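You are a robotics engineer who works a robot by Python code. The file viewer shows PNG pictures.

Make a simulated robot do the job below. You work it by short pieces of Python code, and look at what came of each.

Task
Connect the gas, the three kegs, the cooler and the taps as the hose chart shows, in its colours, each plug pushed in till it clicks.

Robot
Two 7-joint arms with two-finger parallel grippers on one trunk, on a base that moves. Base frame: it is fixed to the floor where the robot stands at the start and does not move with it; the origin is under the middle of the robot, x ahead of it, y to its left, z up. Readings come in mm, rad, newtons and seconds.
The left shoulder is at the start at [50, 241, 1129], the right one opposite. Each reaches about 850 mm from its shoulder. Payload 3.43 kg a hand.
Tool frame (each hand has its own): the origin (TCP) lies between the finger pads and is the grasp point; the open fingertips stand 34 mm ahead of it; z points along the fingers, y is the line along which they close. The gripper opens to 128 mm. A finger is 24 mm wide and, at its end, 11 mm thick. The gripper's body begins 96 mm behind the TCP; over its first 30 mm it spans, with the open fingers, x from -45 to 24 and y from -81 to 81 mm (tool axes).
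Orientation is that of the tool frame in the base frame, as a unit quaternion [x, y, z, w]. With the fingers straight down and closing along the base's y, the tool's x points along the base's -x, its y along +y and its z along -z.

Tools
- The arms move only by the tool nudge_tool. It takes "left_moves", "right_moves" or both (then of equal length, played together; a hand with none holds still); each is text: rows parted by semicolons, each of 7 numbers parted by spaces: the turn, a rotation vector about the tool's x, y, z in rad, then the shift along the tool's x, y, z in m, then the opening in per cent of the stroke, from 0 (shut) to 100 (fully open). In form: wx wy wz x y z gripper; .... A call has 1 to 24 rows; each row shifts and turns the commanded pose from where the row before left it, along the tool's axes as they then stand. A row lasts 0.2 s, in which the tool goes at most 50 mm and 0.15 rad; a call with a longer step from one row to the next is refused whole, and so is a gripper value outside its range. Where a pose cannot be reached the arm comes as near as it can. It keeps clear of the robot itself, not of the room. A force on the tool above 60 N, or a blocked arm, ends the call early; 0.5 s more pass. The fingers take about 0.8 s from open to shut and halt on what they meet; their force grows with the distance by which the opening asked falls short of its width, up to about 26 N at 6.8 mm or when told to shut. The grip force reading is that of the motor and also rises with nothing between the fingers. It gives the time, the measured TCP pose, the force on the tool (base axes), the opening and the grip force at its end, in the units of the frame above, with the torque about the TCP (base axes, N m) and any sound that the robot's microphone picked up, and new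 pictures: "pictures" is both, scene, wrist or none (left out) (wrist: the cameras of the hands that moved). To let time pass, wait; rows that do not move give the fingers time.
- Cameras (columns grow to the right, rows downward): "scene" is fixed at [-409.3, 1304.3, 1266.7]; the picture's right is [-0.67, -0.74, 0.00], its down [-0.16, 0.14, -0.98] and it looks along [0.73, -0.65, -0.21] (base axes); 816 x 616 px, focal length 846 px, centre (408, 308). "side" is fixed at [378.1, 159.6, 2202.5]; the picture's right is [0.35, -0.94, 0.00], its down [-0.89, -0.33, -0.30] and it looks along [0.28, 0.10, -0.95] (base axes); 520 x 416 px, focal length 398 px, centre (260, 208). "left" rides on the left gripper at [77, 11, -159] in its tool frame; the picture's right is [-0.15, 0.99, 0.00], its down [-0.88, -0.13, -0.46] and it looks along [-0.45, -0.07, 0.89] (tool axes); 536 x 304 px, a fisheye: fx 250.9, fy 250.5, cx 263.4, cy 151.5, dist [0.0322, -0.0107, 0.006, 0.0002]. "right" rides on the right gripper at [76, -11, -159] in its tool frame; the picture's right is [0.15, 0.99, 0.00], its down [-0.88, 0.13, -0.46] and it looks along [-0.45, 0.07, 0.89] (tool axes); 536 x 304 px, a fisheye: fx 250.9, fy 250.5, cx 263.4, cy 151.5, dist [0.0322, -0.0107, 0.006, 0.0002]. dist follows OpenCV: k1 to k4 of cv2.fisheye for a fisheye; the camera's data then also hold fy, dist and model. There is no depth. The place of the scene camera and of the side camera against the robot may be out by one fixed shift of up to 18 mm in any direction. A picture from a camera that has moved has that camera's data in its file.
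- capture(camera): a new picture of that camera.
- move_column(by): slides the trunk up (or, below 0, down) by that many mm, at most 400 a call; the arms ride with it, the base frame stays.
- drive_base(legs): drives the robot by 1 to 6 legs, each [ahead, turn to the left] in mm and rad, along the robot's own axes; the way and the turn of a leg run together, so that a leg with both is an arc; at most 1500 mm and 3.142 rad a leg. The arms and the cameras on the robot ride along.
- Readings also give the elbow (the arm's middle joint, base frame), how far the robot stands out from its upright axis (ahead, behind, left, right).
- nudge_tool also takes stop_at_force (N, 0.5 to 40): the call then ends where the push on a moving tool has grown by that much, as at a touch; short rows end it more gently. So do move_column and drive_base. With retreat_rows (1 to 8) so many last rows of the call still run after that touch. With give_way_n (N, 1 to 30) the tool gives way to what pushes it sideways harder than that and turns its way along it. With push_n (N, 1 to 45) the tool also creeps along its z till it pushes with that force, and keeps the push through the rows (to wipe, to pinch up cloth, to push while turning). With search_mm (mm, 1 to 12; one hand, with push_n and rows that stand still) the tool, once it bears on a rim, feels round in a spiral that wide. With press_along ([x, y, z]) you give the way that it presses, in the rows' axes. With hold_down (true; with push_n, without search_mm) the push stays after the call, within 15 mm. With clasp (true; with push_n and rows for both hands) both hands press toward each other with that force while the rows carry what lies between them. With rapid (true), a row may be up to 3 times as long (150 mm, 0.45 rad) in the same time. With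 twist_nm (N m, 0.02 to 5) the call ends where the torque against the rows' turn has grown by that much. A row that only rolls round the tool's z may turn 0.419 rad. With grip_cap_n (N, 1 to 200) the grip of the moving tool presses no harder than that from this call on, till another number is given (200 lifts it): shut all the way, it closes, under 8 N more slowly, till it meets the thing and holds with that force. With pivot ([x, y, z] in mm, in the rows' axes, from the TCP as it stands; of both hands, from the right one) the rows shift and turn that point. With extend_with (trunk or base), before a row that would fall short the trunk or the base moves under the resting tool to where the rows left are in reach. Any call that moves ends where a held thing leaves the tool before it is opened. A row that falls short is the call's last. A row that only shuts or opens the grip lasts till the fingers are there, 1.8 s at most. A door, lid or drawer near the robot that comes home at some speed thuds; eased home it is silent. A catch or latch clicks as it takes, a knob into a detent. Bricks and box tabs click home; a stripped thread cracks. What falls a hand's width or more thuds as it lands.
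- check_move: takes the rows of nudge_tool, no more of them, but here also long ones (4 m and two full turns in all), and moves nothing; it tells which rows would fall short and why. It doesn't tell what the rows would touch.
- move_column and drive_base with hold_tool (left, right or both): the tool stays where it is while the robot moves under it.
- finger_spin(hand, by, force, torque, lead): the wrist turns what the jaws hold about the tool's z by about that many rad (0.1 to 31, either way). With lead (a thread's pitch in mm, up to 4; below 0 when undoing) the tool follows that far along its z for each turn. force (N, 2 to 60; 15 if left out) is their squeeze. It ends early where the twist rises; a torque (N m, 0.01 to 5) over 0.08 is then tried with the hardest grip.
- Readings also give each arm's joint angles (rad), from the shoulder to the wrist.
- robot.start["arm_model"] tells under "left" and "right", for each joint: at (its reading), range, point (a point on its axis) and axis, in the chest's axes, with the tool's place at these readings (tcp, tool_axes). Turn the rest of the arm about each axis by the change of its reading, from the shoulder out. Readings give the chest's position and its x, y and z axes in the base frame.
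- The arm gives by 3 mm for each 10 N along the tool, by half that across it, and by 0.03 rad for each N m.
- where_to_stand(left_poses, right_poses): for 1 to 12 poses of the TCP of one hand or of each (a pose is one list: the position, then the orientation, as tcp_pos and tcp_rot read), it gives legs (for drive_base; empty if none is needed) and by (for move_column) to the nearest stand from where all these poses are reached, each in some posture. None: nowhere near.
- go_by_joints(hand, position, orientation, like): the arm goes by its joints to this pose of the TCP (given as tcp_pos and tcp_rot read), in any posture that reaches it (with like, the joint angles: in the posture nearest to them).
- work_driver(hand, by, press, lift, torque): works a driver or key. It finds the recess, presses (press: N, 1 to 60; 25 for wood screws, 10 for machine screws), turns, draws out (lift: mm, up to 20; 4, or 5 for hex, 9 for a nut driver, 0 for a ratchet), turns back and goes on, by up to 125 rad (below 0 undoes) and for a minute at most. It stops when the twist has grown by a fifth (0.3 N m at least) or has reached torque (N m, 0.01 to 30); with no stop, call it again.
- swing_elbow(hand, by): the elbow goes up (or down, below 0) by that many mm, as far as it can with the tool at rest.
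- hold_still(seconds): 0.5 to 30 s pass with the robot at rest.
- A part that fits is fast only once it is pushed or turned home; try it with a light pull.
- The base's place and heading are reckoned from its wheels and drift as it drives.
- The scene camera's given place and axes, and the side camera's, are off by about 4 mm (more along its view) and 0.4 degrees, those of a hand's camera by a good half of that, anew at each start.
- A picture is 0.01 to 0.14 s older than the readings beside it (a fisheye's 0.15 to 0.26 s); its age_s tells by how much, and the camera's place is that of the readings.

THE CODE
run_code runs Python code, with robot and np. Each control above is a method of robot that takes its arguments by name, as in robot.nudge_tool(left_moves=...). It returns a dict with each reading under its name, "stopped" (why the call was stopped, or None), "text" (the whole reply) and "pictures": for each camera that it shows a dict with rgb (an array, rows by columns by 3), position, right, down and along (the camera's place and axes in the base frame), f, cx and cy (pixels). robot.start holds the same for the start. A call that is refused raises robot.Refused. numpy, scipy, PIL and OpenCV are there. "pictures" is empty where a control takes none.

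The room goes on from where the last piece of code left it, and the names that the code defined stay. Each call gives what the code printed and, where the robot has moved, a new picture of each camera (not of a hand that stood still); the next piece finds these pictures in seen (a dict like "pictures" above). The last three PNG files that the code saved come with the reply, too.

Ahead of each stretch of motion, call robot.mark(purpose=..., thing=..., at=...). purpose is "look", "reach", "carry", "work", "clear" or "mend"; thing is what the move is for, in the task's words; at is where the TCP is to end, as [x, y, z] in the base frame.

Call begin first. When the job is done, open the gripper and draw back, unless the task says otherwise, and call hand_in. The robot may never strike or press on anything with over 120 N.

Request:
begin()

```text
The code runs in /workdir/runs/start0.
time_s: 0.0
left_tcp_pos: [313.3, 411.8, 1136.9]
left_tcp_rot: [-0.001, 1.0, 0.0, 0.0]
left_ft_force: [-0.6, -0.4, 0.5]
left_ft_torque: [0.0, 0.0, -0.01]
left_finger_gap: 127.8
left_grasp_force: 0.0
left_joint angles: [0.183, 2.115, 0.25, 1.855, 2.231, -1.799, 0.384]
left_elbow: [37.5, 506.7, 1295.6]
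right_tcp_pos: [304.8, 3.5, 1195.5]
right_tcp_rot: [0.0, 1.0, 0.0, 0.0]
right_ft_force: [0.5, 0.1, -0.3]
right_ft_torque: [0.01, 0.0, -0.02]
right_finger_gap: 128.0
right_grasp_force: 0.0
right_joint angles: [2.108, 0.131, -1.15, 1.541, -0.993, 2.011, -1.48]
right_elbow: [311.0, -262.0, 1293.8]
trunk travel left (down, up): [-300.0, 101.0]
robot x, y, heading: [1.4, -0.4, -0.006]
stands out: [376.0, 280.0, 575.0, 327.0]
chest position: [0.7, 0.9, 1128.8]
chest axes: [[1.0, 0.0, 0.0], [0.0, 1.0, 0.0], [0.0, 0.0, 1.0]]
at 0 s; pictures: scene, right, left, side
```

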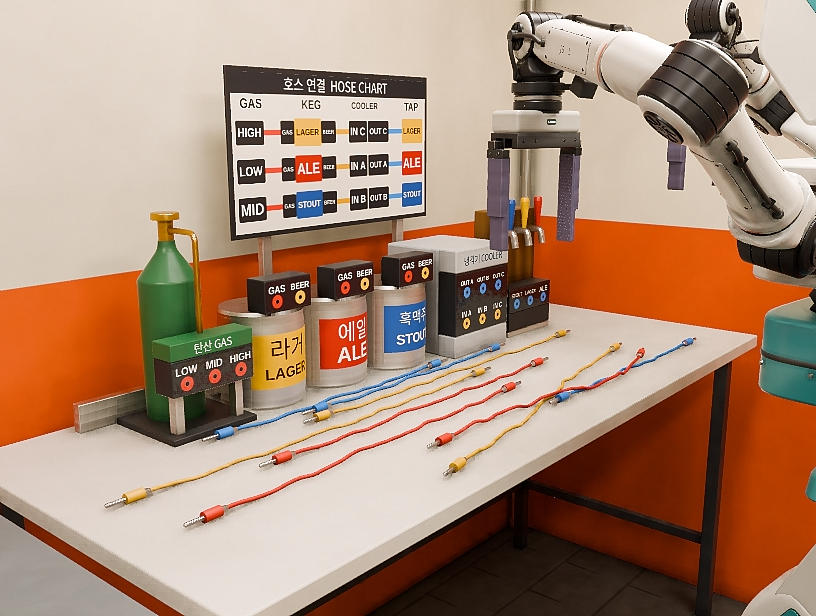

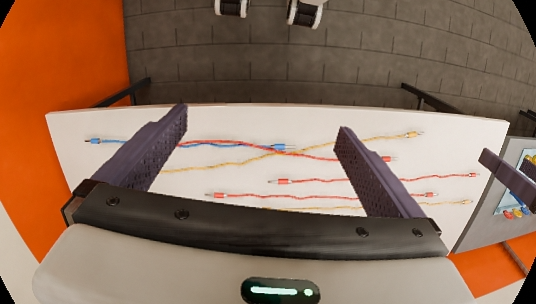

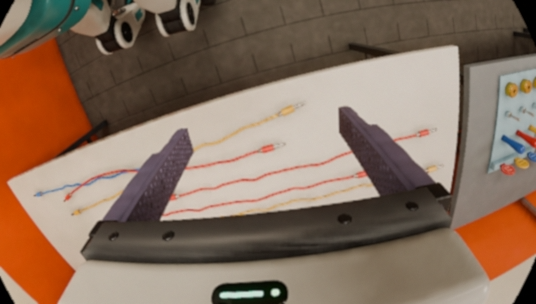

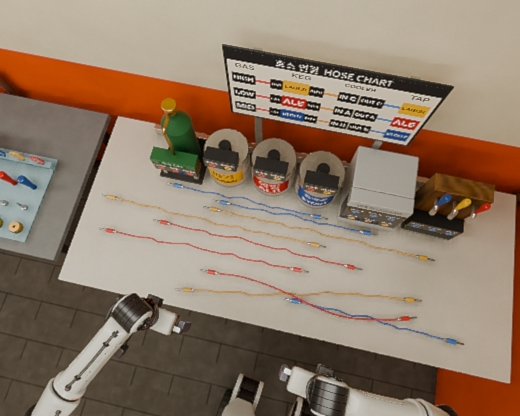

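```python
from PIL import Image
import cv2, json, os
print(robot.start.keys())
for k,v in robot.start.items():
    if k not in ('pictures','text'): print(k, v)
for c,p in robot.start['pictures'].items():
    print(c,{k:(v if k!='rgb' else v.shape) for k,v in p.items()})
S=robot.start['pictures']
def crop(p,box,s,name):
    im=Image.fromarray(p['rgb'] if isinstance(p,dict) else p).crop(box)
    im=im.resize((int(im.width*s),int(im.height*s)),Image.LANCZOS); im.save(name)
crop(S['scene'],(210,50,450,250),4.5,'a.png')
crop(S['scene'],(130,200,570,450),3,'b.png')
crop(S['side'],(40,80,520,400),3,'c.png')
print(os.getcwd(), os.listdir('.'))
```

```text
dict_keys(['stopped', 'text', 'time_s', 'left_tcp_pos', 'left_tcp_rot', 'left_ft_force', 'left_ft_torque', 'left_finger_gap', 'left_grasp_force', 'left_joint angles', 'left_elbow', 'right_tcp_pos', 'right_tcp_rot', 'right_ft_force', 'right_ft_torque', 'right_finger_gap', 'right_grasp_force', 'right_joint angles', 'right_elbow', 'trunk travel left (down, up)', 'robot x, y, heading', 'stands out', 'chest position', 'chest axes', 'pictures', 'arm_model'])
stopped None
time_s 0.0
left_tcp_pos [313.3, 411.8, 1136.9]
left_tcp_rot [-0.001, 1.0, 0.0, 0.0]
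left_ft_force [-0.6, -0.4, 0.5]
left_ft_torque [0.0, 0.0, -0.01]
left_finger_gap 127.8
left_grasp_force 0.0
left_joint angles [0.183, 2.115, 0.25, 1.855, 2.231, -1.799, 0.384]
left_elbow [37.5, 506.7, 1295.6]
right_tcp_pos [304.8, 3.5, 1195.5]
right_tcp_rot [0.0, 1.0, 0.0, 0.0]
right_ft_force [0.5, 0.1, -0.3]
right_ft_torque [0.01, 0.0, -0.02]
right_finger_gap 128.0
right_grasp_force 0.0
right_joint angles [2.108, 0.131, -1.15, 1.541, -0.993, 2.011, -1.48]
right_elbow [311.0, -262.0, 1293.8]
trunk travel left (down, up) [-300.0, 101.0]
robot x, y, heading [1.4, -0.4, -0.006]
stands out [376.0, 280.0, 575.0, 327.0]
chest position [0.7, 0.9, 1128.8]
chest axes [[1.0, 0.0, 0.0], [0.0, 1.0, 0.0], [0.0, 0.0, 1.0]]
arm_model {'left': {'at': [0.18413, 2.11464, 0.24976, 1.85546, 2.23001, -1.79891, 0.3831], 'range': [[-1.15192, 2.96706], [-0.40143, 2.56563], [-2.56563, 2.56563], [0.03491, 2.51327], [-2.86234, 2.86234], [-2.00713, 2.00713], [-3.00197, 3.00197]], 'point': [[50.0, 176.8, 0.0], [50.0, 241.2, 0.0], [41.2, 320.7, 47.3], [38.9, 503.9, 165.4], [129.0, 484.7, 199.1], [313.3, 410.6, 245.4], [313.4, 410.6, 190.4]], 'axis': [[0.0, -1.0, 0.0], [0.9831, 0.0, 0.183], [0.0947, -0.8557, -0.5087], [0.3947, 0.5014, -0.7699], [-0.9037, 0.3631, -0.2269], [-0.3728, -0.9279, 0.0001], [-0.0008, 0.0004, 1.0]], 'slides': [False, False, False, False, False, False, False], 'tcp': [313.5, 410.6, 9.4], 'tool_axes': [[-1.0, -0.0011, -0.0008], [-0.0011, 1.0, -0.0004], [0.0008, -0.0004, -1.0]]}, 'right': {'at': [2.10766, 0.13107, -1.15104, 1.54165, -0.99222, 2.00992, -1.48091], 'range': [[-1.15192, 2.96706], [-0.40143, 2.56563], [-2.56563, 2.56563], [0.03491, 2.51327], [-2.86234, 2.86234], [-2.00713, 2.00713], [-3.00197, 3.00197]], 'point': [[50.0, -176.7, 0.0], [50.0, -241.1, 0.0], [129.2, -253.3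, 47.1], [312.0, -263.6, 165.4], [321.3, -180.2, 216.2], [304.8, 3.6, 303.1], [304.8, 3.7, 248.1]], 'axis': [[0.0, -1.0, 0.0], [0.5114, 0.0, -0.8594], [0.852, -0.1307, 0.507], [-0.5128, -0.4041, 0.7575], [-0.081, 0.9011, 0.4259], [-0.996, -0.0895, -0.0001], [0.0, 0.0008, -1.0]], 'slides': [False, False, False, False, False, False, False], 'tcp': [304.8, 3.8, 67.1], 'tool_axes': [[-1.0, 0.0004, 0.0], [0.0004, 1.0, 0.0008], [0.0, 0.0008, -1.0]]}}
scene {'position': array([-409.3, 1304.3, 1266.7]), 'right': array([-0.6697, -0.7426,  0.    ]), 'down': array([-0.1583,  0.1427, -0.977 ]), 'along': array([ 0.7256, -0.6543, -0.2131]), 'f': 846.2, 'cx': 408.0, 'cy': 308.0, 'age_s': 0.089, 'rgb': (616, 816, 3)}
right {'position': array([ 227.2,   -6.8, 1355.9]), 'right': array([-1.460e-01,  9.893e-01,  5.000e-04]), 'down': array([0.8805, 0.1297, 0.4559]), 'along': array([ 0.451,  0.067, -0.89 ]), 'f': 250.9, 'cx': 263.4, 'cy': 151.5, 'fy': 250.5, 'dist': array([ 0.0322, -0.0107,  0.006 ,  0.0002]), 'model': 'fisheye', 'age_s': 0.175, 'rgb': (304, 536, 3)}
left {'position': array([ 236.7,  422.4, 1297.5]), 'right': array([0.1473, 0.9891, 0.    ]), 'down': array([ 0.8798, -0.131 ,  0.4569]), 'along': array([ 0.452 , -0.0673, -0.8895]), 'f': 250.9, 'cx': 263.4, 'cy': 151.5, 'fy': 250.5, 'dist': array([ 0.0322, -0.0107,  0.006 ,  0.0002]), 'model': 'fisheye', 'age_s': 0.18, 'rgb': (304, 536, 3)}
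side {'position': array([ 378.1,  159.6, 2202.5]), 'right': array([ 0.3472, -0.9378,  0.    ]), 'down': array([-0.8943, -0.3311, -0.3011]), 'along': array([ 0.2823,  0.1045, -0.9536]), 'f': 398.1, 'cx': 260.0, 'cy': 208.0, 'age_s': 0.081, 'rgb': (416, 520, 3)}
/workdir/runs/start0 ['now.json', '.link', '.new', 'a.png', '.mark', 'c.png', '.shown', 'printed.txt', 'pics', 'b.png']
at 0 s; pictures: a.png, b.png, c.png
```

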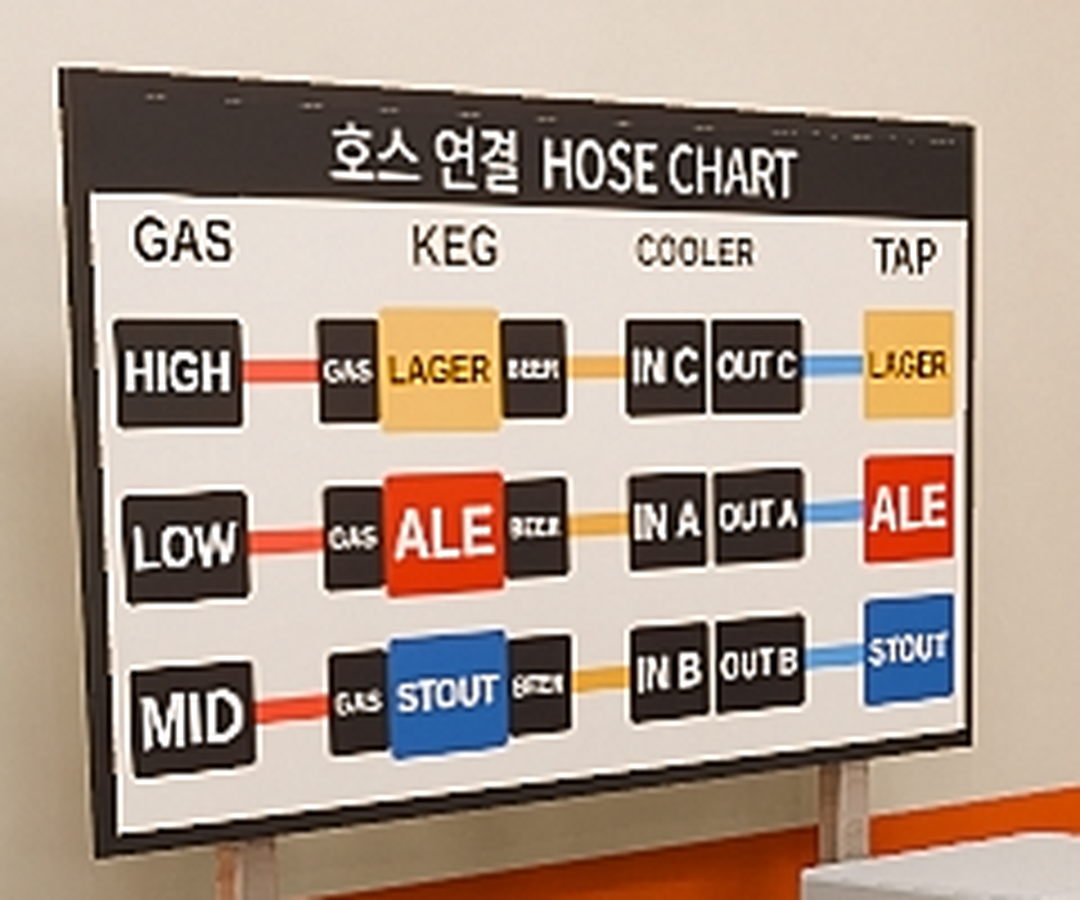

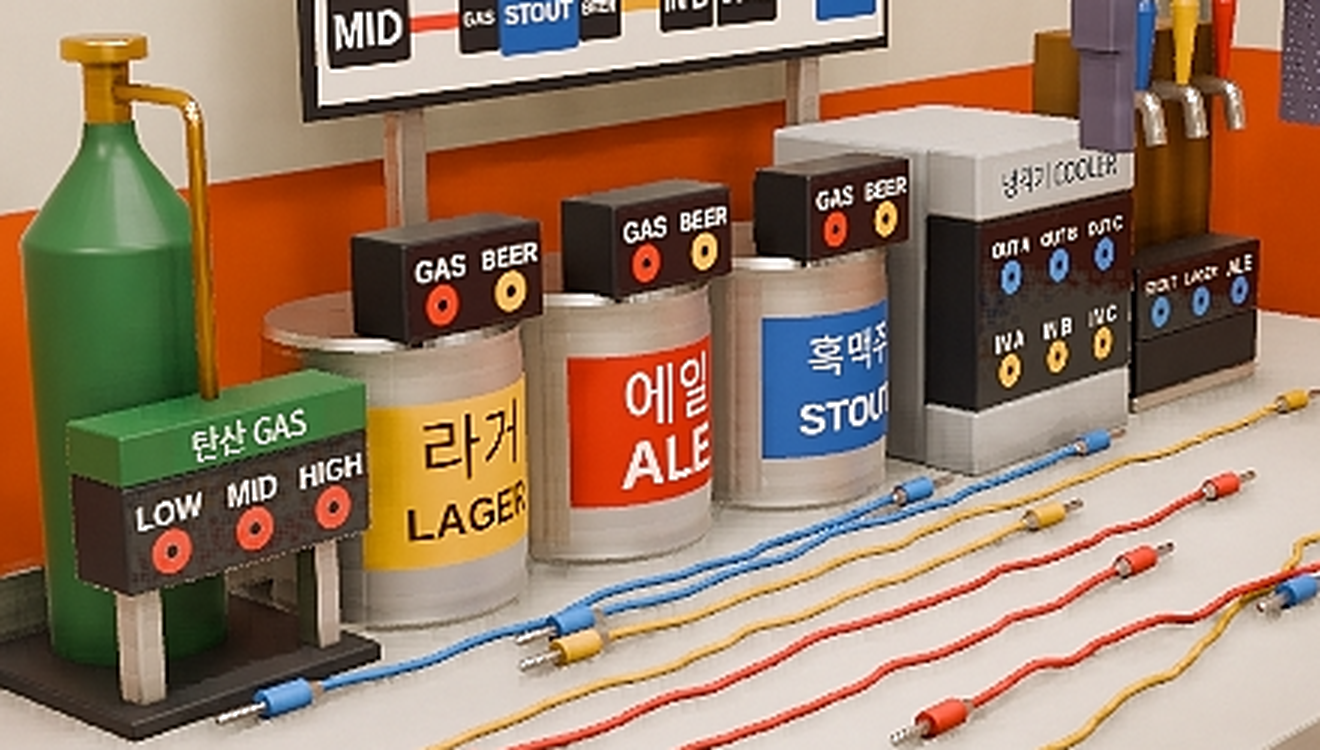

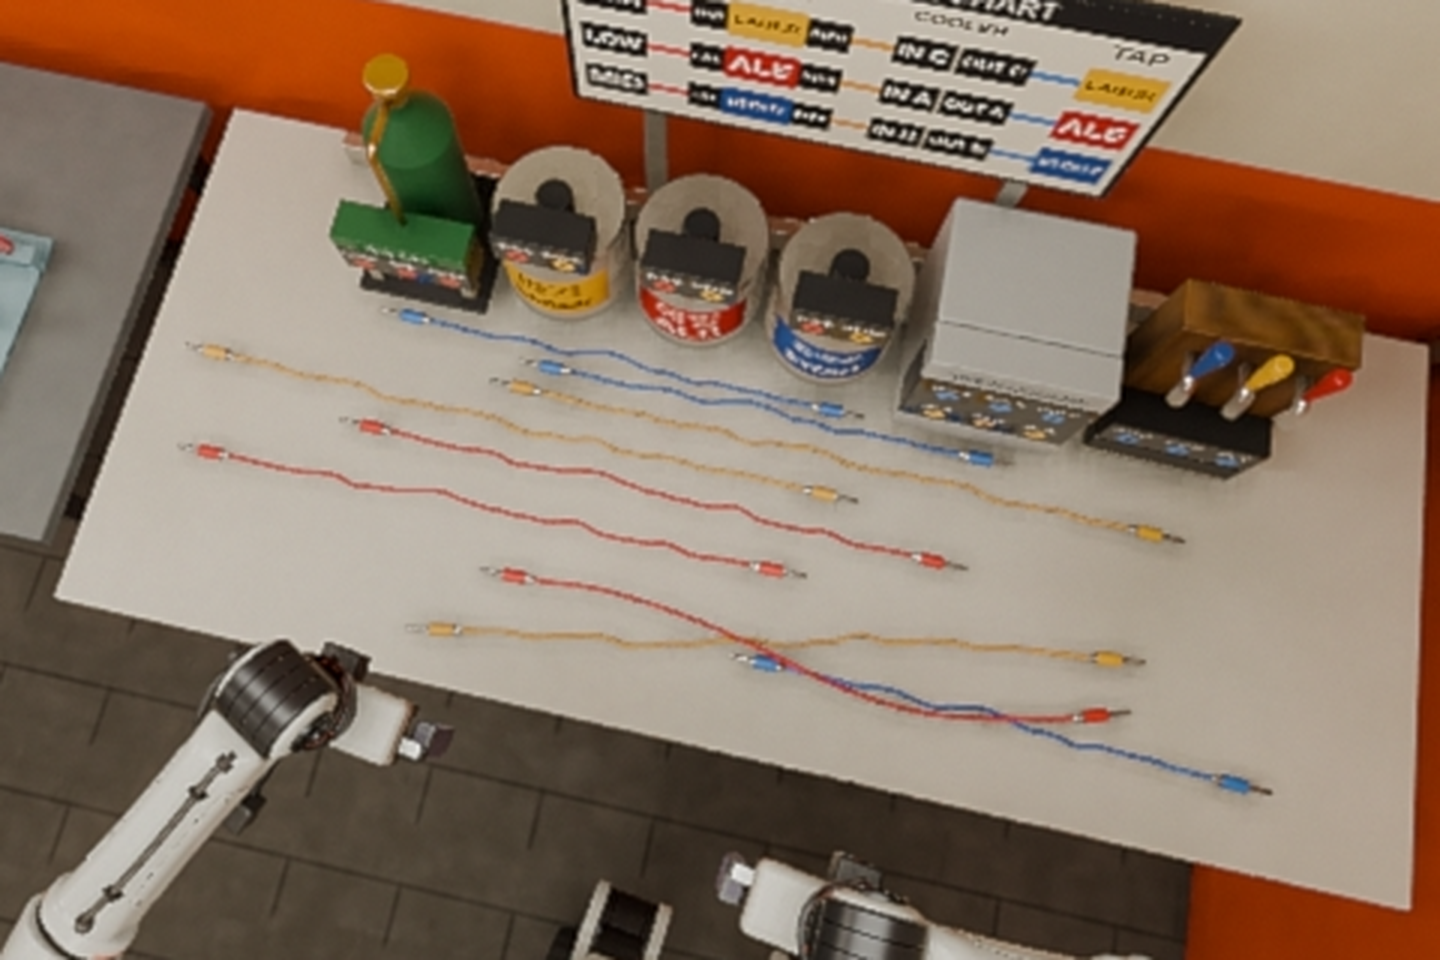

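```python
import time
def avg(cam,n=6):
    ims=[];p=None
    for i in range(n):
        r=robot.capture(camera=cam); p=r['pictures'][cam]; ims.append(p['rgb'].astype(float))
    q=dict(p); q['rgb']=np.clip(np.mean(ims,0),0,255).astype(np.uint8); return q
t=time.time()
A={c:avg(c,6) for c in ['scene','side','left','right']}
print(time.time()-t)
r=robot.capture(camera='scene'); print(r['text'])
def gcrop(p,box,s,name=None,step=10,marks=None):
    rgb=p['rgb'] if isinstance(p,dict) else p
    x0,y0,x1,y1=box
    im=cv2.resize(rgb[y0:y1,x0:x1],None,fx=s,fy=s,interpolation=cv2.INTER_CUBIC)
    im=np.ascontiguousarray(im)
    if step:
        for x in range((x0//step+1)*step,x1,step):
            X=int((x-x0+0.5)*s); cv2.line(im,(X,0),(X,8),(0,255,0),1); 
            if x%(2*step)==0: cv2.putText(im,str(x),(X-12,20),0,0.4,(0,160,0),1)
        for y in range((y0//step+1)*step,y1,step):
            Y=int((y-y0+0.5)*s); cv2.line(im,(0,Y),(8,Y),(0,255,0),1)
            if y%(2*step)==0: cv2.putText(im,str(y),(10,Y+4),0,0.4,(0,160,0),1)
    if marks is not None:
        for (u,v) in marks:
            cv2.drawMarker(im,(int((u-x0+0.5)*s),int((v-y0+0.5)*s)),(0,255,0),cv2.MARKER_CROSS,10,1)
    if name: Image.fromarray(im).save(name)
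    return im
_=gcrop(A['scene'],(80,330,400,560),4,'a.png')
_=gcrop(A['scene'],(400,230,720,490),4,'b.png')
_=gcrop(A['scene'],(150,240,450,400),4,'c.png')
```

```text
12.325094223022461
taken
at 0 s; pictures: a.png, b.png, c.png
```

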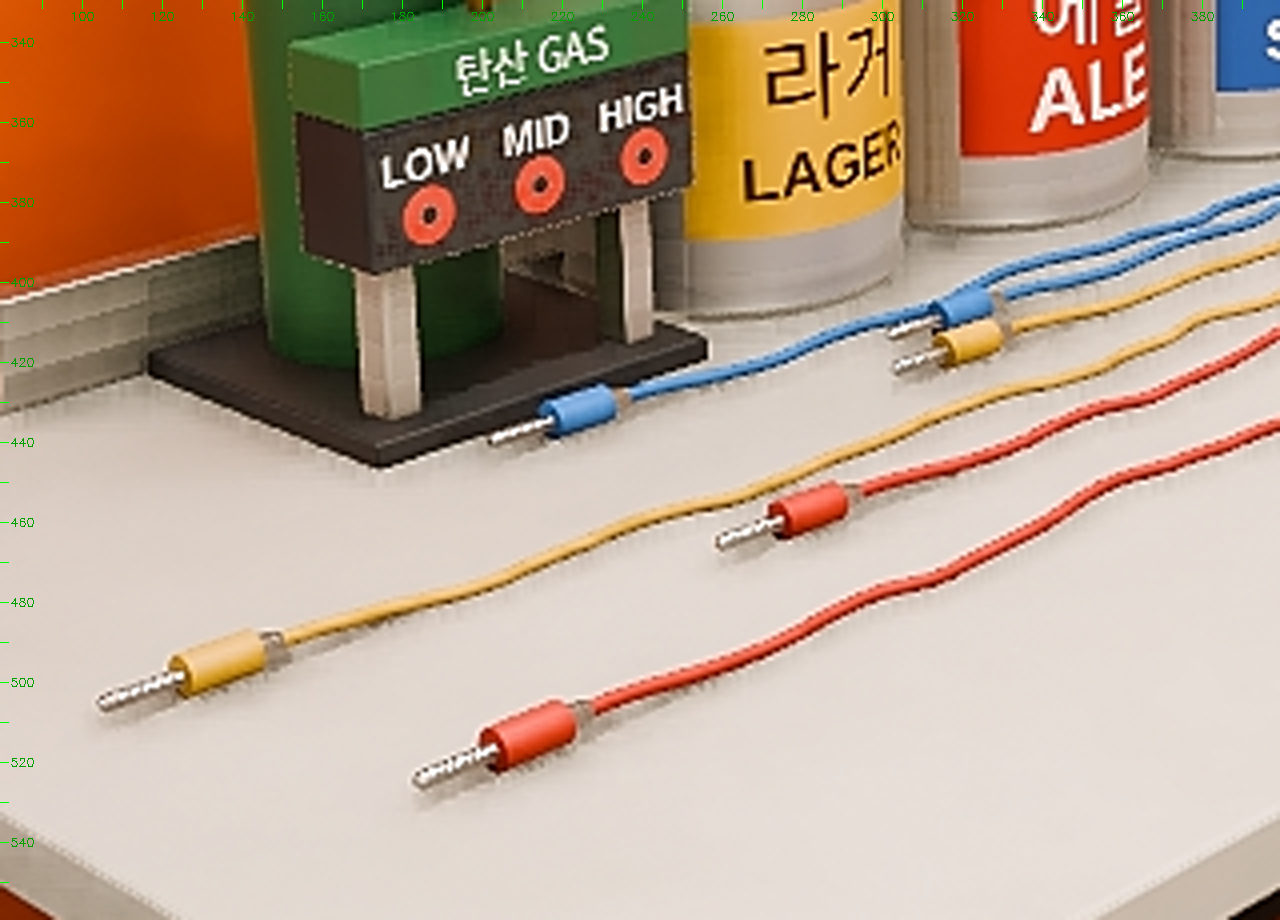

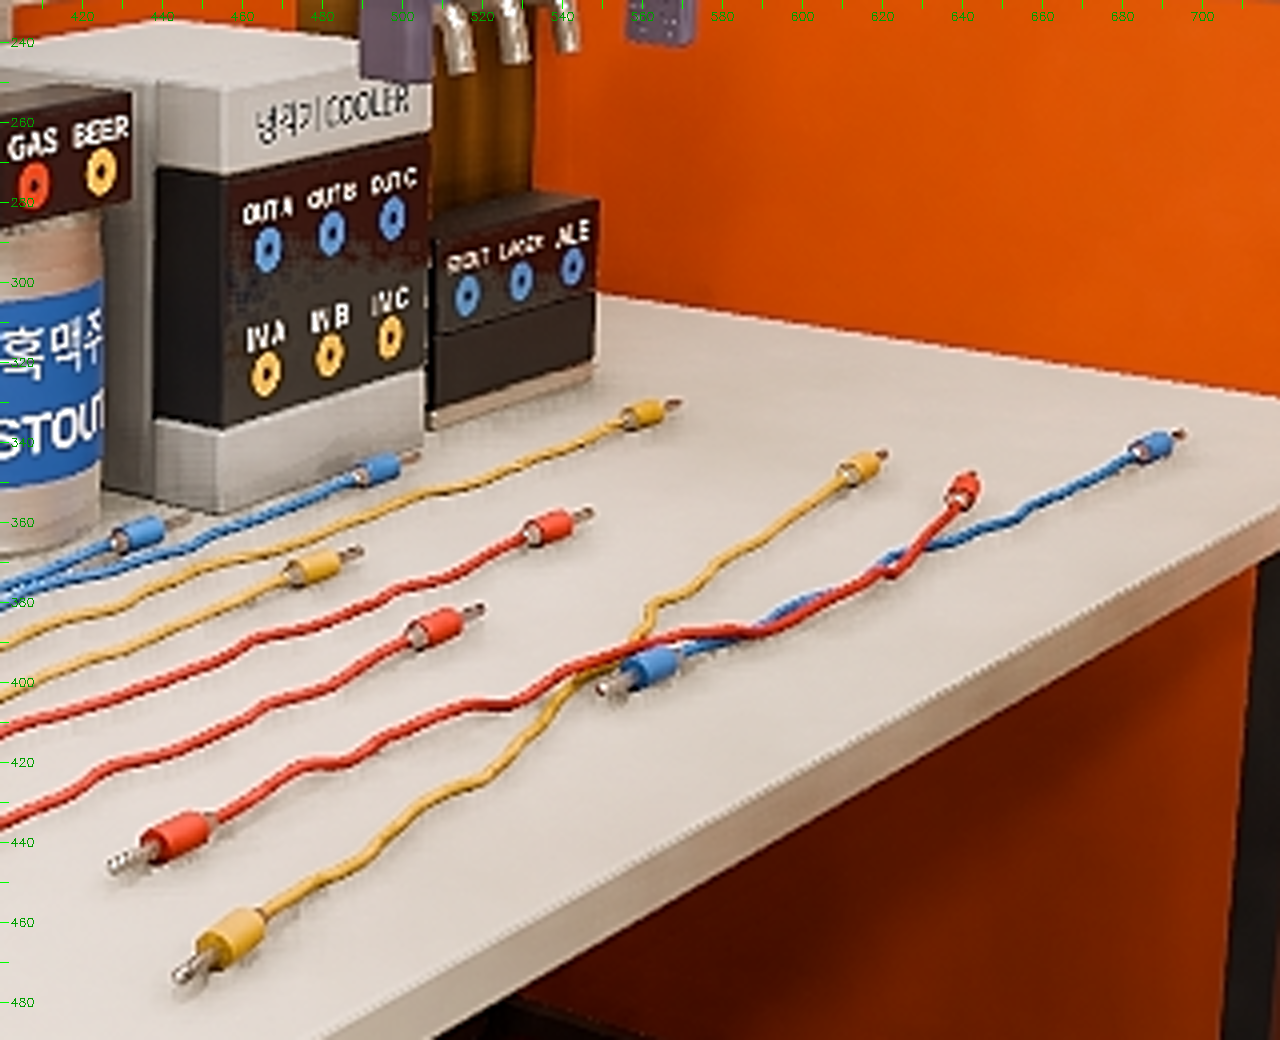

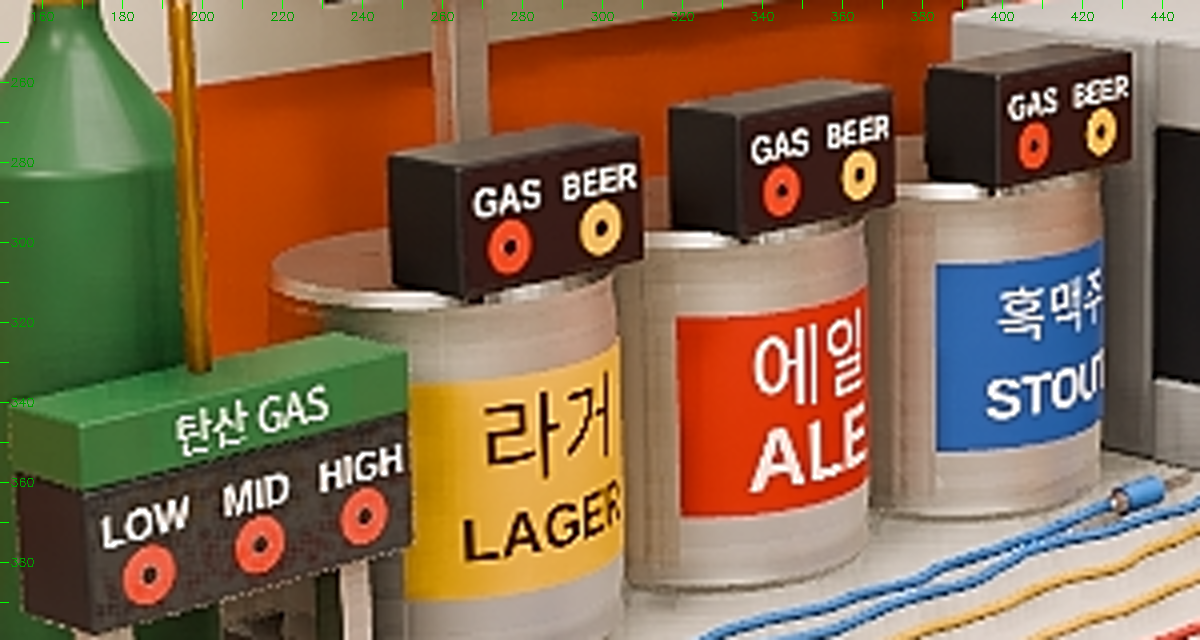

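```python
from scipy.spatial.transform import Rotation as Rot
from scipy.optimize import least_squares
np.set_printoptions(precision=2,suppress=True,linewidth=160)
def Rcam(p):
    R=np.array([p['right'],p['down'],p['along']],float).T
    U,_,Vt=np.linalg.svd(R); return U@Vt
def proj(p,X):
    X=np.atleast_2d(np.array(X,float)); c=(X-p['position'])@Rcam(p)
    if p.get('model')=='fisheye':
        r=np.hypot(c[:,0],c[:,1])+1e-12; th=np.arctan2(r,c[:,2]); k=p['dist']
        td=th*(1+k[0]*th**2+k[1]*th**4+k[2]*th**6+k[3]*th**8)
        return np.c_[p['cx']+p['f']*td*c[:,0]/r,p['cy']+p['fy']*td*c[:,1]/r]
    return np.c_[p['cx']+p['f']*c[:,0]/c[:,2],p['cy']+p['f']*c[:,1]/c[:,2]]
def ray(p,uv):
    u,v=uv
    if p.get('model')=='fisheye':
        x=(u-p['cx'])/p['f']; y=(v-p['cy'])/p['fy']; td=np.hypot(x,y)+1e-12; k=p['dist']; th=td
        for i in range(20): th=td/(1+k[0]*th**2+k[1]*th**4+k[2]*th**6+k[3]*th**8)
        d=np.array([np.sin(th)*x/td,np.sin(th)*y/td,np.cos(th)])
    else: d=np.array([(u-p['cx'])/p['f'],(v-p['cy'])/p['f'],1.0])
    d=Rcam(p)@d; return d/np.linalg.norm(d)
def tri(obs):
    M=np.zeros((3,3));b=np.zeros(3)
    for p,uv in obs:
        d=ray(p,uv);P=np.eye(3)-np.outer(d,d);M+=P;b+=P@p['position']
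    X=np.linalg.solve(M,b)
    return X,[np.linalg.norm(np.cross(X-p['position'],ray(p,uv))) for p,uv in obs]
def onz(p,uv,z):
    d=ray(p,uv); return p['position']+d*(z-p['position'][2])/d[2]
def onplane(p,uv,P,n):
    d=ray(p,uv); return p['position']+d*np.dot(P-p['position'],n)/np.dot(d,n)
_=gcrop(A['side'],(90,130,290,310),7,'a.png')
_=gcrop(A['side'],(280,170,480,360),6,'b.png')
im=np.vstack([gcrop(A['left'],(0,40,536,240),2.6),gcrop(A['right'],(0,80,536,240),2.6)]); Image.fromarray(im).save('c.png')
```

```text
at 0 s; pictures: a.png, b.png, c.png
```

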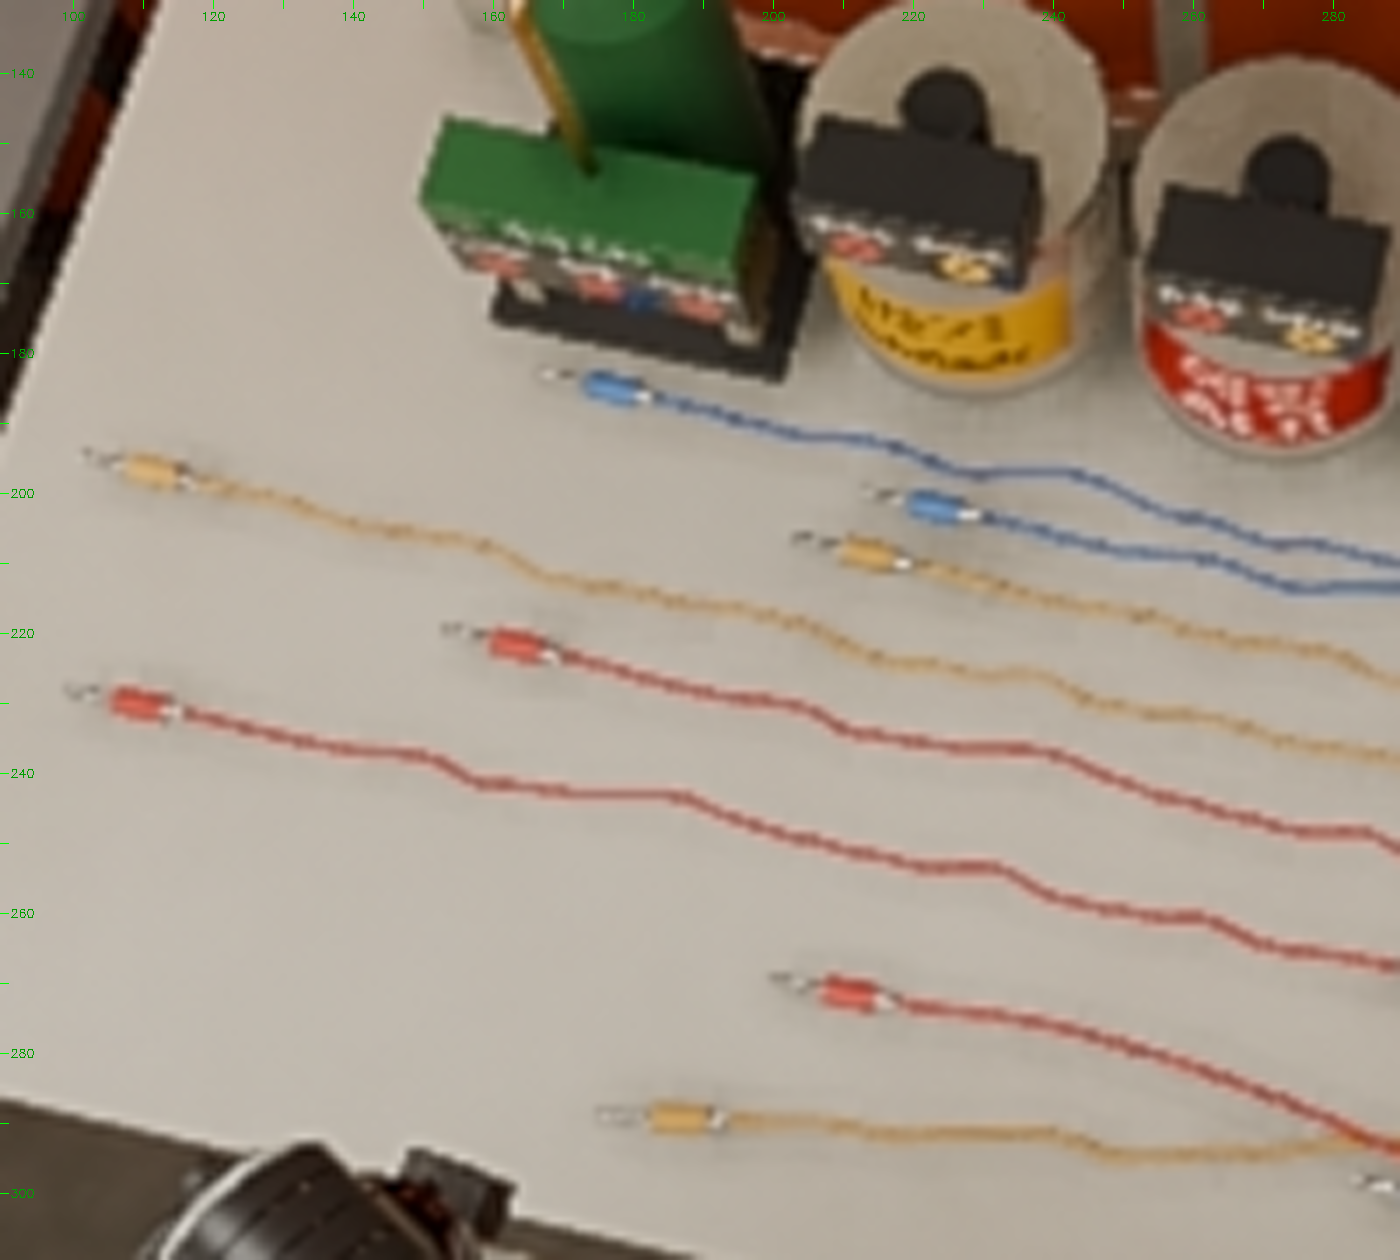

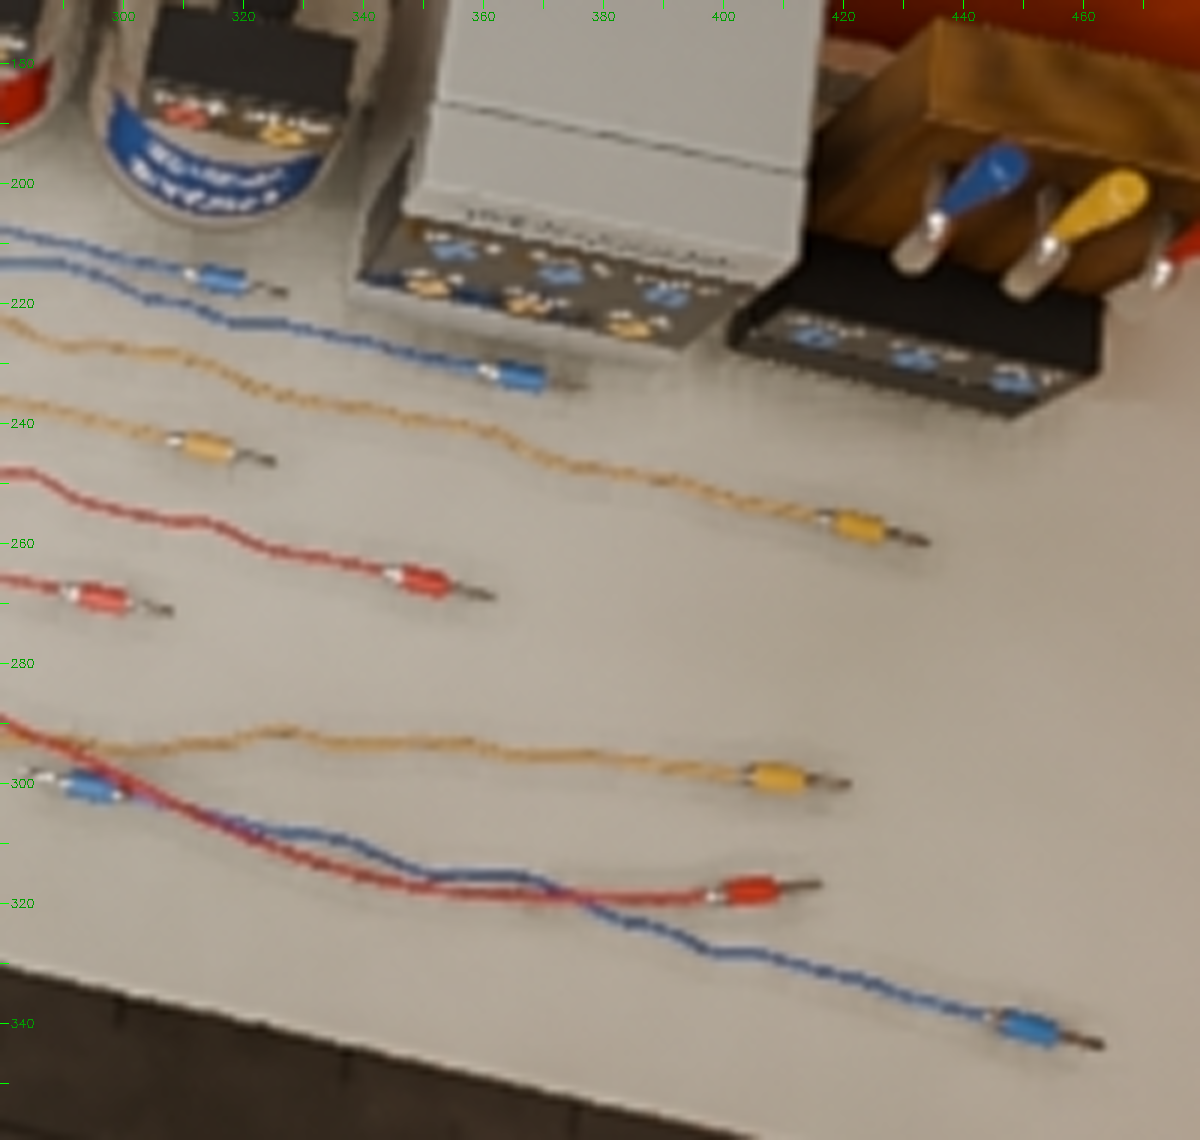

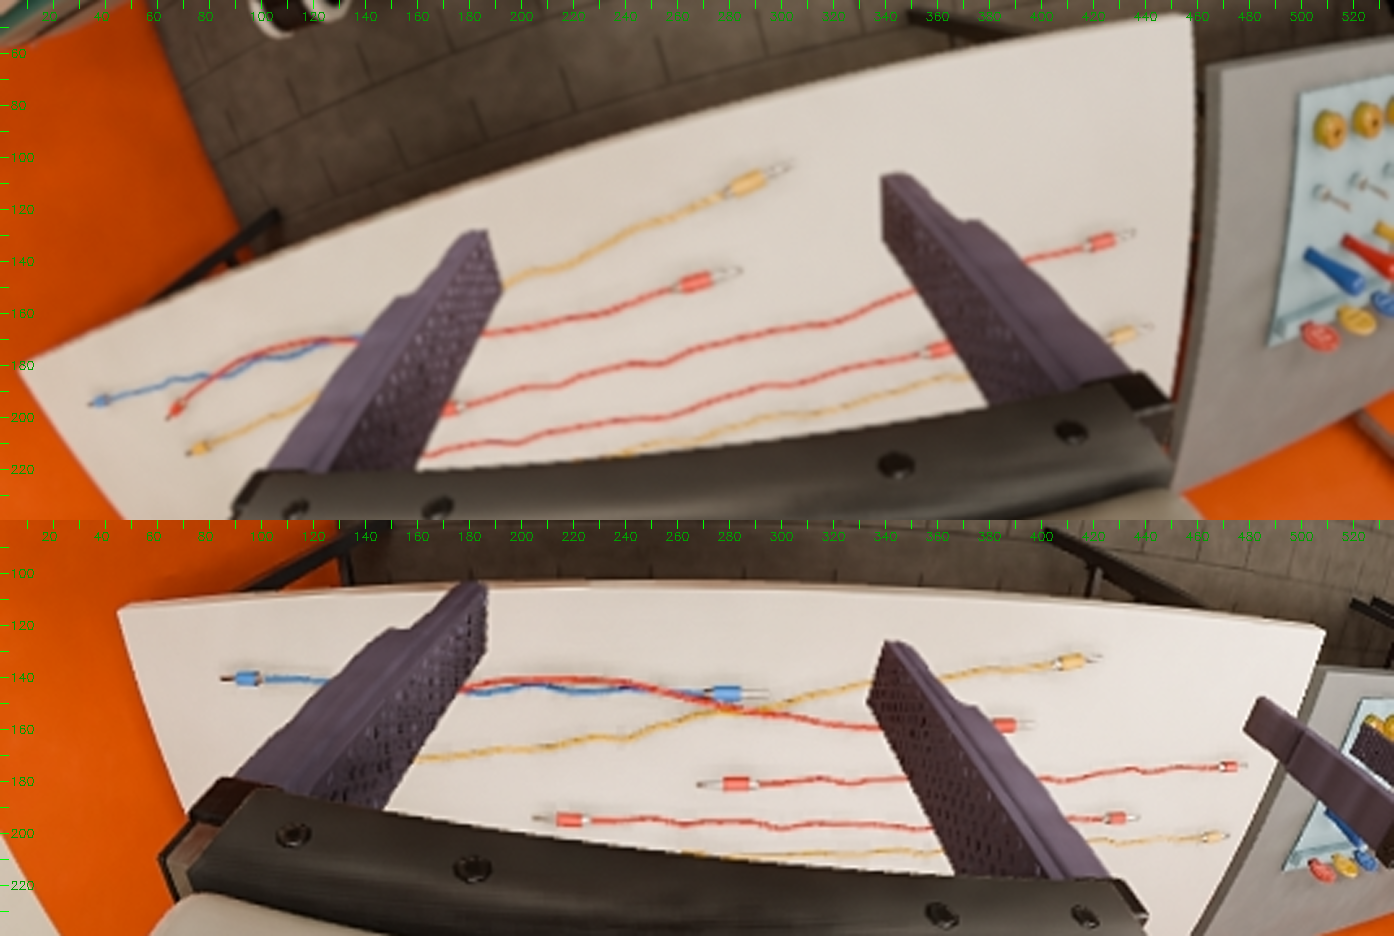

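```python
def c2(x0,y0,s): return lambda X,Y:(x0+X/s-0.5,y0+Y/s-0.5)
sa=c2(80,330,4); sb=c2(400,230,4); sc=c2(150,240,4)
ta=c2(90,130,7); tb=c2(280,170,6); la=c2(0,40,2.6); ra=lambda X,Y:c2(0,80,2.6)(X,Y-520)
O={
'B1L':dict(scene=sa(578,409),side=ta(611,388)),
'B1R':dict(scene=sb(141,533),side=tb(222,280)),
'B2L':dict(scene=sa(964,305),side=ta(934,506)),
'B2R':dict(scene=sb(381,467),side=tb(521,376)),
'Y1L':dict(scene=sa(968,341),side=ta(868,553)),
'Y1R':dict(scene=sb(645,412),side=tb(859,527)),
'Y2L':dict(scene=sa(217,662),side=ta(150,470),left=la(1123,334),right=ra(1212,836)),
'Y2R':dict(scene=sb(316,567),side=tb(208,447)),
'R1L':dict(scene=sa(808,509),side=ta(516,645),right=ra(1116,818)),
'R1R':dict(scene=sb(549,526),side=tb(424,581),right=ra(569,820)),
'R2L':dict(scene=sa(528,735),side=ta(138,704),left=la(1101,241),right=ra(1229,767)),
'R2R':dict(scene=sb(437,626),side=tb(102,598),right=ra(736,784)),
'R3L':dict(scene=sb(175,836),side=ta(848,993),left=la(694,281),right=ra(1005,725)),
'R3R':dict(scene=sb(964,489),side=tb(749,891),left=la(177,409)),
'Y3L':dict(scene=sb(229,937),side=ta(679,1118),left=la(747,183),right=ra(1071,661)),
'Y3R':dict(scene=sb(859,467),side=tb(778,777),left=la(199,447)),
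'B3L':dict(scene=sb(653,666),side=tb(87,785),right=ra(727,693)),
'B3R':dict(scene=sb(1153,447),side=tb(1028,1026),left=la(100,401),right=ra(246,679)),
'LOW':dict(scene=sa(429,215),side=ta(497,263)),
'MID':dict(scene=sa(540,185),side=ta(597,285)),
'HIGH':dict(scene=sa(644,156),side=ta(700,306)),
'LG':dict(scene=sc(510,246),side=ta(853,247)),
'LB':dict(scene=sc(601,228),side=ta(964,268)),
'AG':dict(scene=sc(782,190),side=ta(1198,317)),
'AB':dict(scene=sc(859,175),side=ta(1311,339)),
'SG':dict(scene=sc(1034,145),side=tb(184,116)),
'SB':dict(scene=sc(1101,132),side=tb(282,134)),
'OA':dict(scene=sb(268,249),side=tb(455,251)),
'OB':dict(scene=sb(332,233),side=tb(560,273)),
'OC':dict(scene=sb(393,218),side=tb(666,294)),
'IA':dict(scene=sb(266,373),side=tb(428,286)),
'IB':dict(scene=sb(330,355),side=tb(527,306)),
'IC':dict(scene=sb(390,338),side=tb(630,328)),
'TS':dict(scene=sb(467,296),side=tb(815,336)),
'TL':dict(scene=sb(521,281),side=tb(914,358)),
'TA':dict(scene=sb(573,267),side=tb(1013,379)),
}
for k,o in O.items():
    X,e=tri([(A[c],uv) for c,uv in o.items()]); print(k,X,np.array(e))
def adj(p,dp,dr):
    q=dict(p); R=Rot.from_rotvec(dr).as_matrix()@Rcam(p)
    q['position']=p['position']+dp; q['right'],q['down'],q['along']=R[:,0],R[:,1],R[:,2]; return q
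names=list(O); cams=['scene','side','left','right']
X0=np.array([tri([(A[c],uv) for c,uv in O[k].items()])[0] for k in names])
def unpack(x):
    sh=x[:3]; C={}
    for i,c in enumerate(cams):
        d=x[3+6*i:9+6*i]; C[c]=adj(A[c],d[:3]+(sh if i<2 else 0),d[3:])
    return C,x[28:].reshape(-1,3),x[27]
def res(x):
    C,X,zt=unpack(x); r=list(x[:3]/10)
    for i,c in enumerate(cams):
        d=x[3+6*i:9+6*i]; r+=list(d[:3]/(4 if i<2 else 2))+list(d[3:]/(0.006 if i<2 else 0.004))
    for k,P in zip(names,X):
        for c,uv in O[k].items(): r+=list((proj(C[c],P)[0]-uv)/0.35)
        if len(k)==3 and k[1].isdigit(): r.append((P[2]-zt)/0.5)
    return np.array(r)
sol=least_squares(res,np.r_[np.zeros(27),760,X0.ravel()],x_scale='jac')
C,X,zt=unpack(sol.x); print(sol.cost,sol.x[:3],zt); print(sol.x[3:27].reshape(4,6)*[1,1,1,1000,1000,1000])
P=dict(zip(names,X))
for k in P: print(k,P[k])
```

```text
B1L [776.67 646.71 770.36] [2.36 2.36]
B1R [842.36 104.22 770.43] [3.99 3.99]
B2L [773.4  453.87 772.29] [3.49 3.49]
B2R [846.49 -87.82 771.61] [4.82 4.82]
Y1L [737.13 477.94 770.37] [3.1 3.1]
Y1R [ 827.33 -304.74  770.89] [4.28 4.28]
Y2L [640.47 862.44 762.01] [ 7.78  9.83  5.67 10.09]
Y2R [738.25  79.61 769.58] [4.02 4.02]
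R1L [620.63 635.43 764.06] [ 5.42  7.56 11.12]
R1R [702.58 -70.31 764.18] [ 5.25  8.23 10.67]
R2L [519.77 809.87 762.73] [6.83 9.35 6.04 8.74]
R2R [624.59 109.23 764.73] [ 5.14  8.52 10.87]
R3L [506.7  396.2  764.38] [ 6.8  11.52  9.47  8.68]
R3R [ 591.27 -295.08  768.79] [ 3.08  9.92 12.06]
Y3L [418.89 453.07 764.1 ] [ 7.2  10.75  7.48  9.88]
Y3R [ 659.1  -296.64  767.23] [ 4.45 11.48 15.3 ]
B3L [516.37  80.87 765.21] [ 4.63 10.01 11.45]
B3R [ 570.87 -466.36  765.84] [ 6.17 14.29 12.08  8.  ]
LOW [794.35 699.44 861.07] [2.63 2.63]
MID [801.15 645.65 861.04] [2.51 2.51]
HIGH [809.25 591.19 860.78] [2.11 2.11]
LG [829.95 500.79 962.28] [2.75 2.75]
LB [838.47 446.54 961.66] [2.87 2.87]
AG [853.31 331.77 962.24] [3.09 3.09]
AB [861.8  277.39 961.43] [3. 3.]
SG [863.32 160.56 962.06] [3.01 3.01]
SB [871.82 106.23 961.47] [3.56 3.56]
OA [860.55  -9.11 906.4 ] [3.52 3.52]
OB [868.44 -68.53 906.5 ] [3.71 3.71]
OC [ 876.92 -128.17  906.37] [4.15 4.15]
IA [860.31  -9.   836.49] [3.34 3.34]
IB [868.28 -68.07 836.31] [4.09 4.09]
IC [ 877.05 -128.83  835.38] [3.66 3.66]
TS [ 907.86 -231.43  840.8 ] [4.04 4.04]
TL [ 914.59 -289.31  840.98] [4.41 4.41]
TA [ 921.61 -347.05  840.93] [5.21 5.21]
19.46298413535421 [-7.37 -6.81 -2.31] 766.7371233791347
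[[ 0.11 -0.81  1.02  0.66  2.6  -0.71]
 [-1.29 -0.28 -1.39 -0.01  6.96 -3.67]
 [-0.18  1.57  0.46 -2.   -1.45  2.42]
 [ 0.48 -1.29 -0.37  4.91 -0.78 -1.39]]
B1L [761.08 639.69 766.74]
B1R [825.25  98.17 766.6 ]
B2L [758.22 446.3  767.18]
B2R [829.43 -94.14 766.85]
Y1L [721.16 471.21 766.73]
Y1R [ 809.93 -310.05  766.74]
Y2L [630.69 854.76 766.63]
Y2R [721.15  74.05 766.51]
R1L [609.72 628.48 766.56]
R1R [688.54 -72.3  766.72]
R2L [511.24 803.15 766.54]
R2R [611.88 105.5  766.88]
R3L [498.52 392.69 766.84]
R3R [ 581.44 -299.33  766.91]
Y3L [411.61 449.62 766.71]
Y3R [ 648.75 -299.16  766.64]
B3L [504.56  77.15 766.91]
B3R [ 562.27 -466.36  766.57]
LOW [779.13 691.96 856.85]
MID [785.94 638.39 856.8 ]
HIGH [794.13 584.25 856.59]
LG [815.06 493.64 957.33]
LB [823.48 439.45 956.65]
AG [838.13 324.84 957.12]
AB [846.58 270.6  956.29]
SG [847.96 154.01 956.93]
SB [856.21  99.61 956.25]
OA [844.51 -15.34 901.49]
OB [852.23 -74.68 901.56]
OC [ 860.46 -134.3   901.39]
IA [843.94 -15.02 831.89]
IB [851.55 -74.17 831.63]
IC [ 860.36 -134.71  830.72]
TS [ 890.84 -237.21  836.  ]
TL [ 897.33 -295.02  836.16]
TA [ 903.98 -352.7   836.1 ]
at 0 s; pictures: none, as the robot has not moved
```

```python
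zT=758.5
cs,ct=C['scene'],C['side']
# table corners
for nm,c,uv in [('FL',ct,(58.5,279)),('FR',ct,(510,383)),('BL',ct,(118,116)),('BR',ct,(516,194.5)),('FRs',cs,(756,336))]:
    print(nm,onz(c,uv,zT))
_=gcrop(A['scene'],(460,0,720,270),4,'a.png')
_=gcrop(A['scene'],(440,170,580,350),6,'b.png')
_=gcrop(A['scene'],(560,150,816,616),2,'c.png')
```

```text
FL [286.48 896.78 758.5 ]
FR [ 498.51 -682.96  758.5 ]
BL [955.73 987.86 758.5 ]
BR [1171.73 -591.55  758.5 ]
FRs [ 493.02 -661.79  758.5 ]
at 0 s; pictures: a.png, b.png, c.png
```

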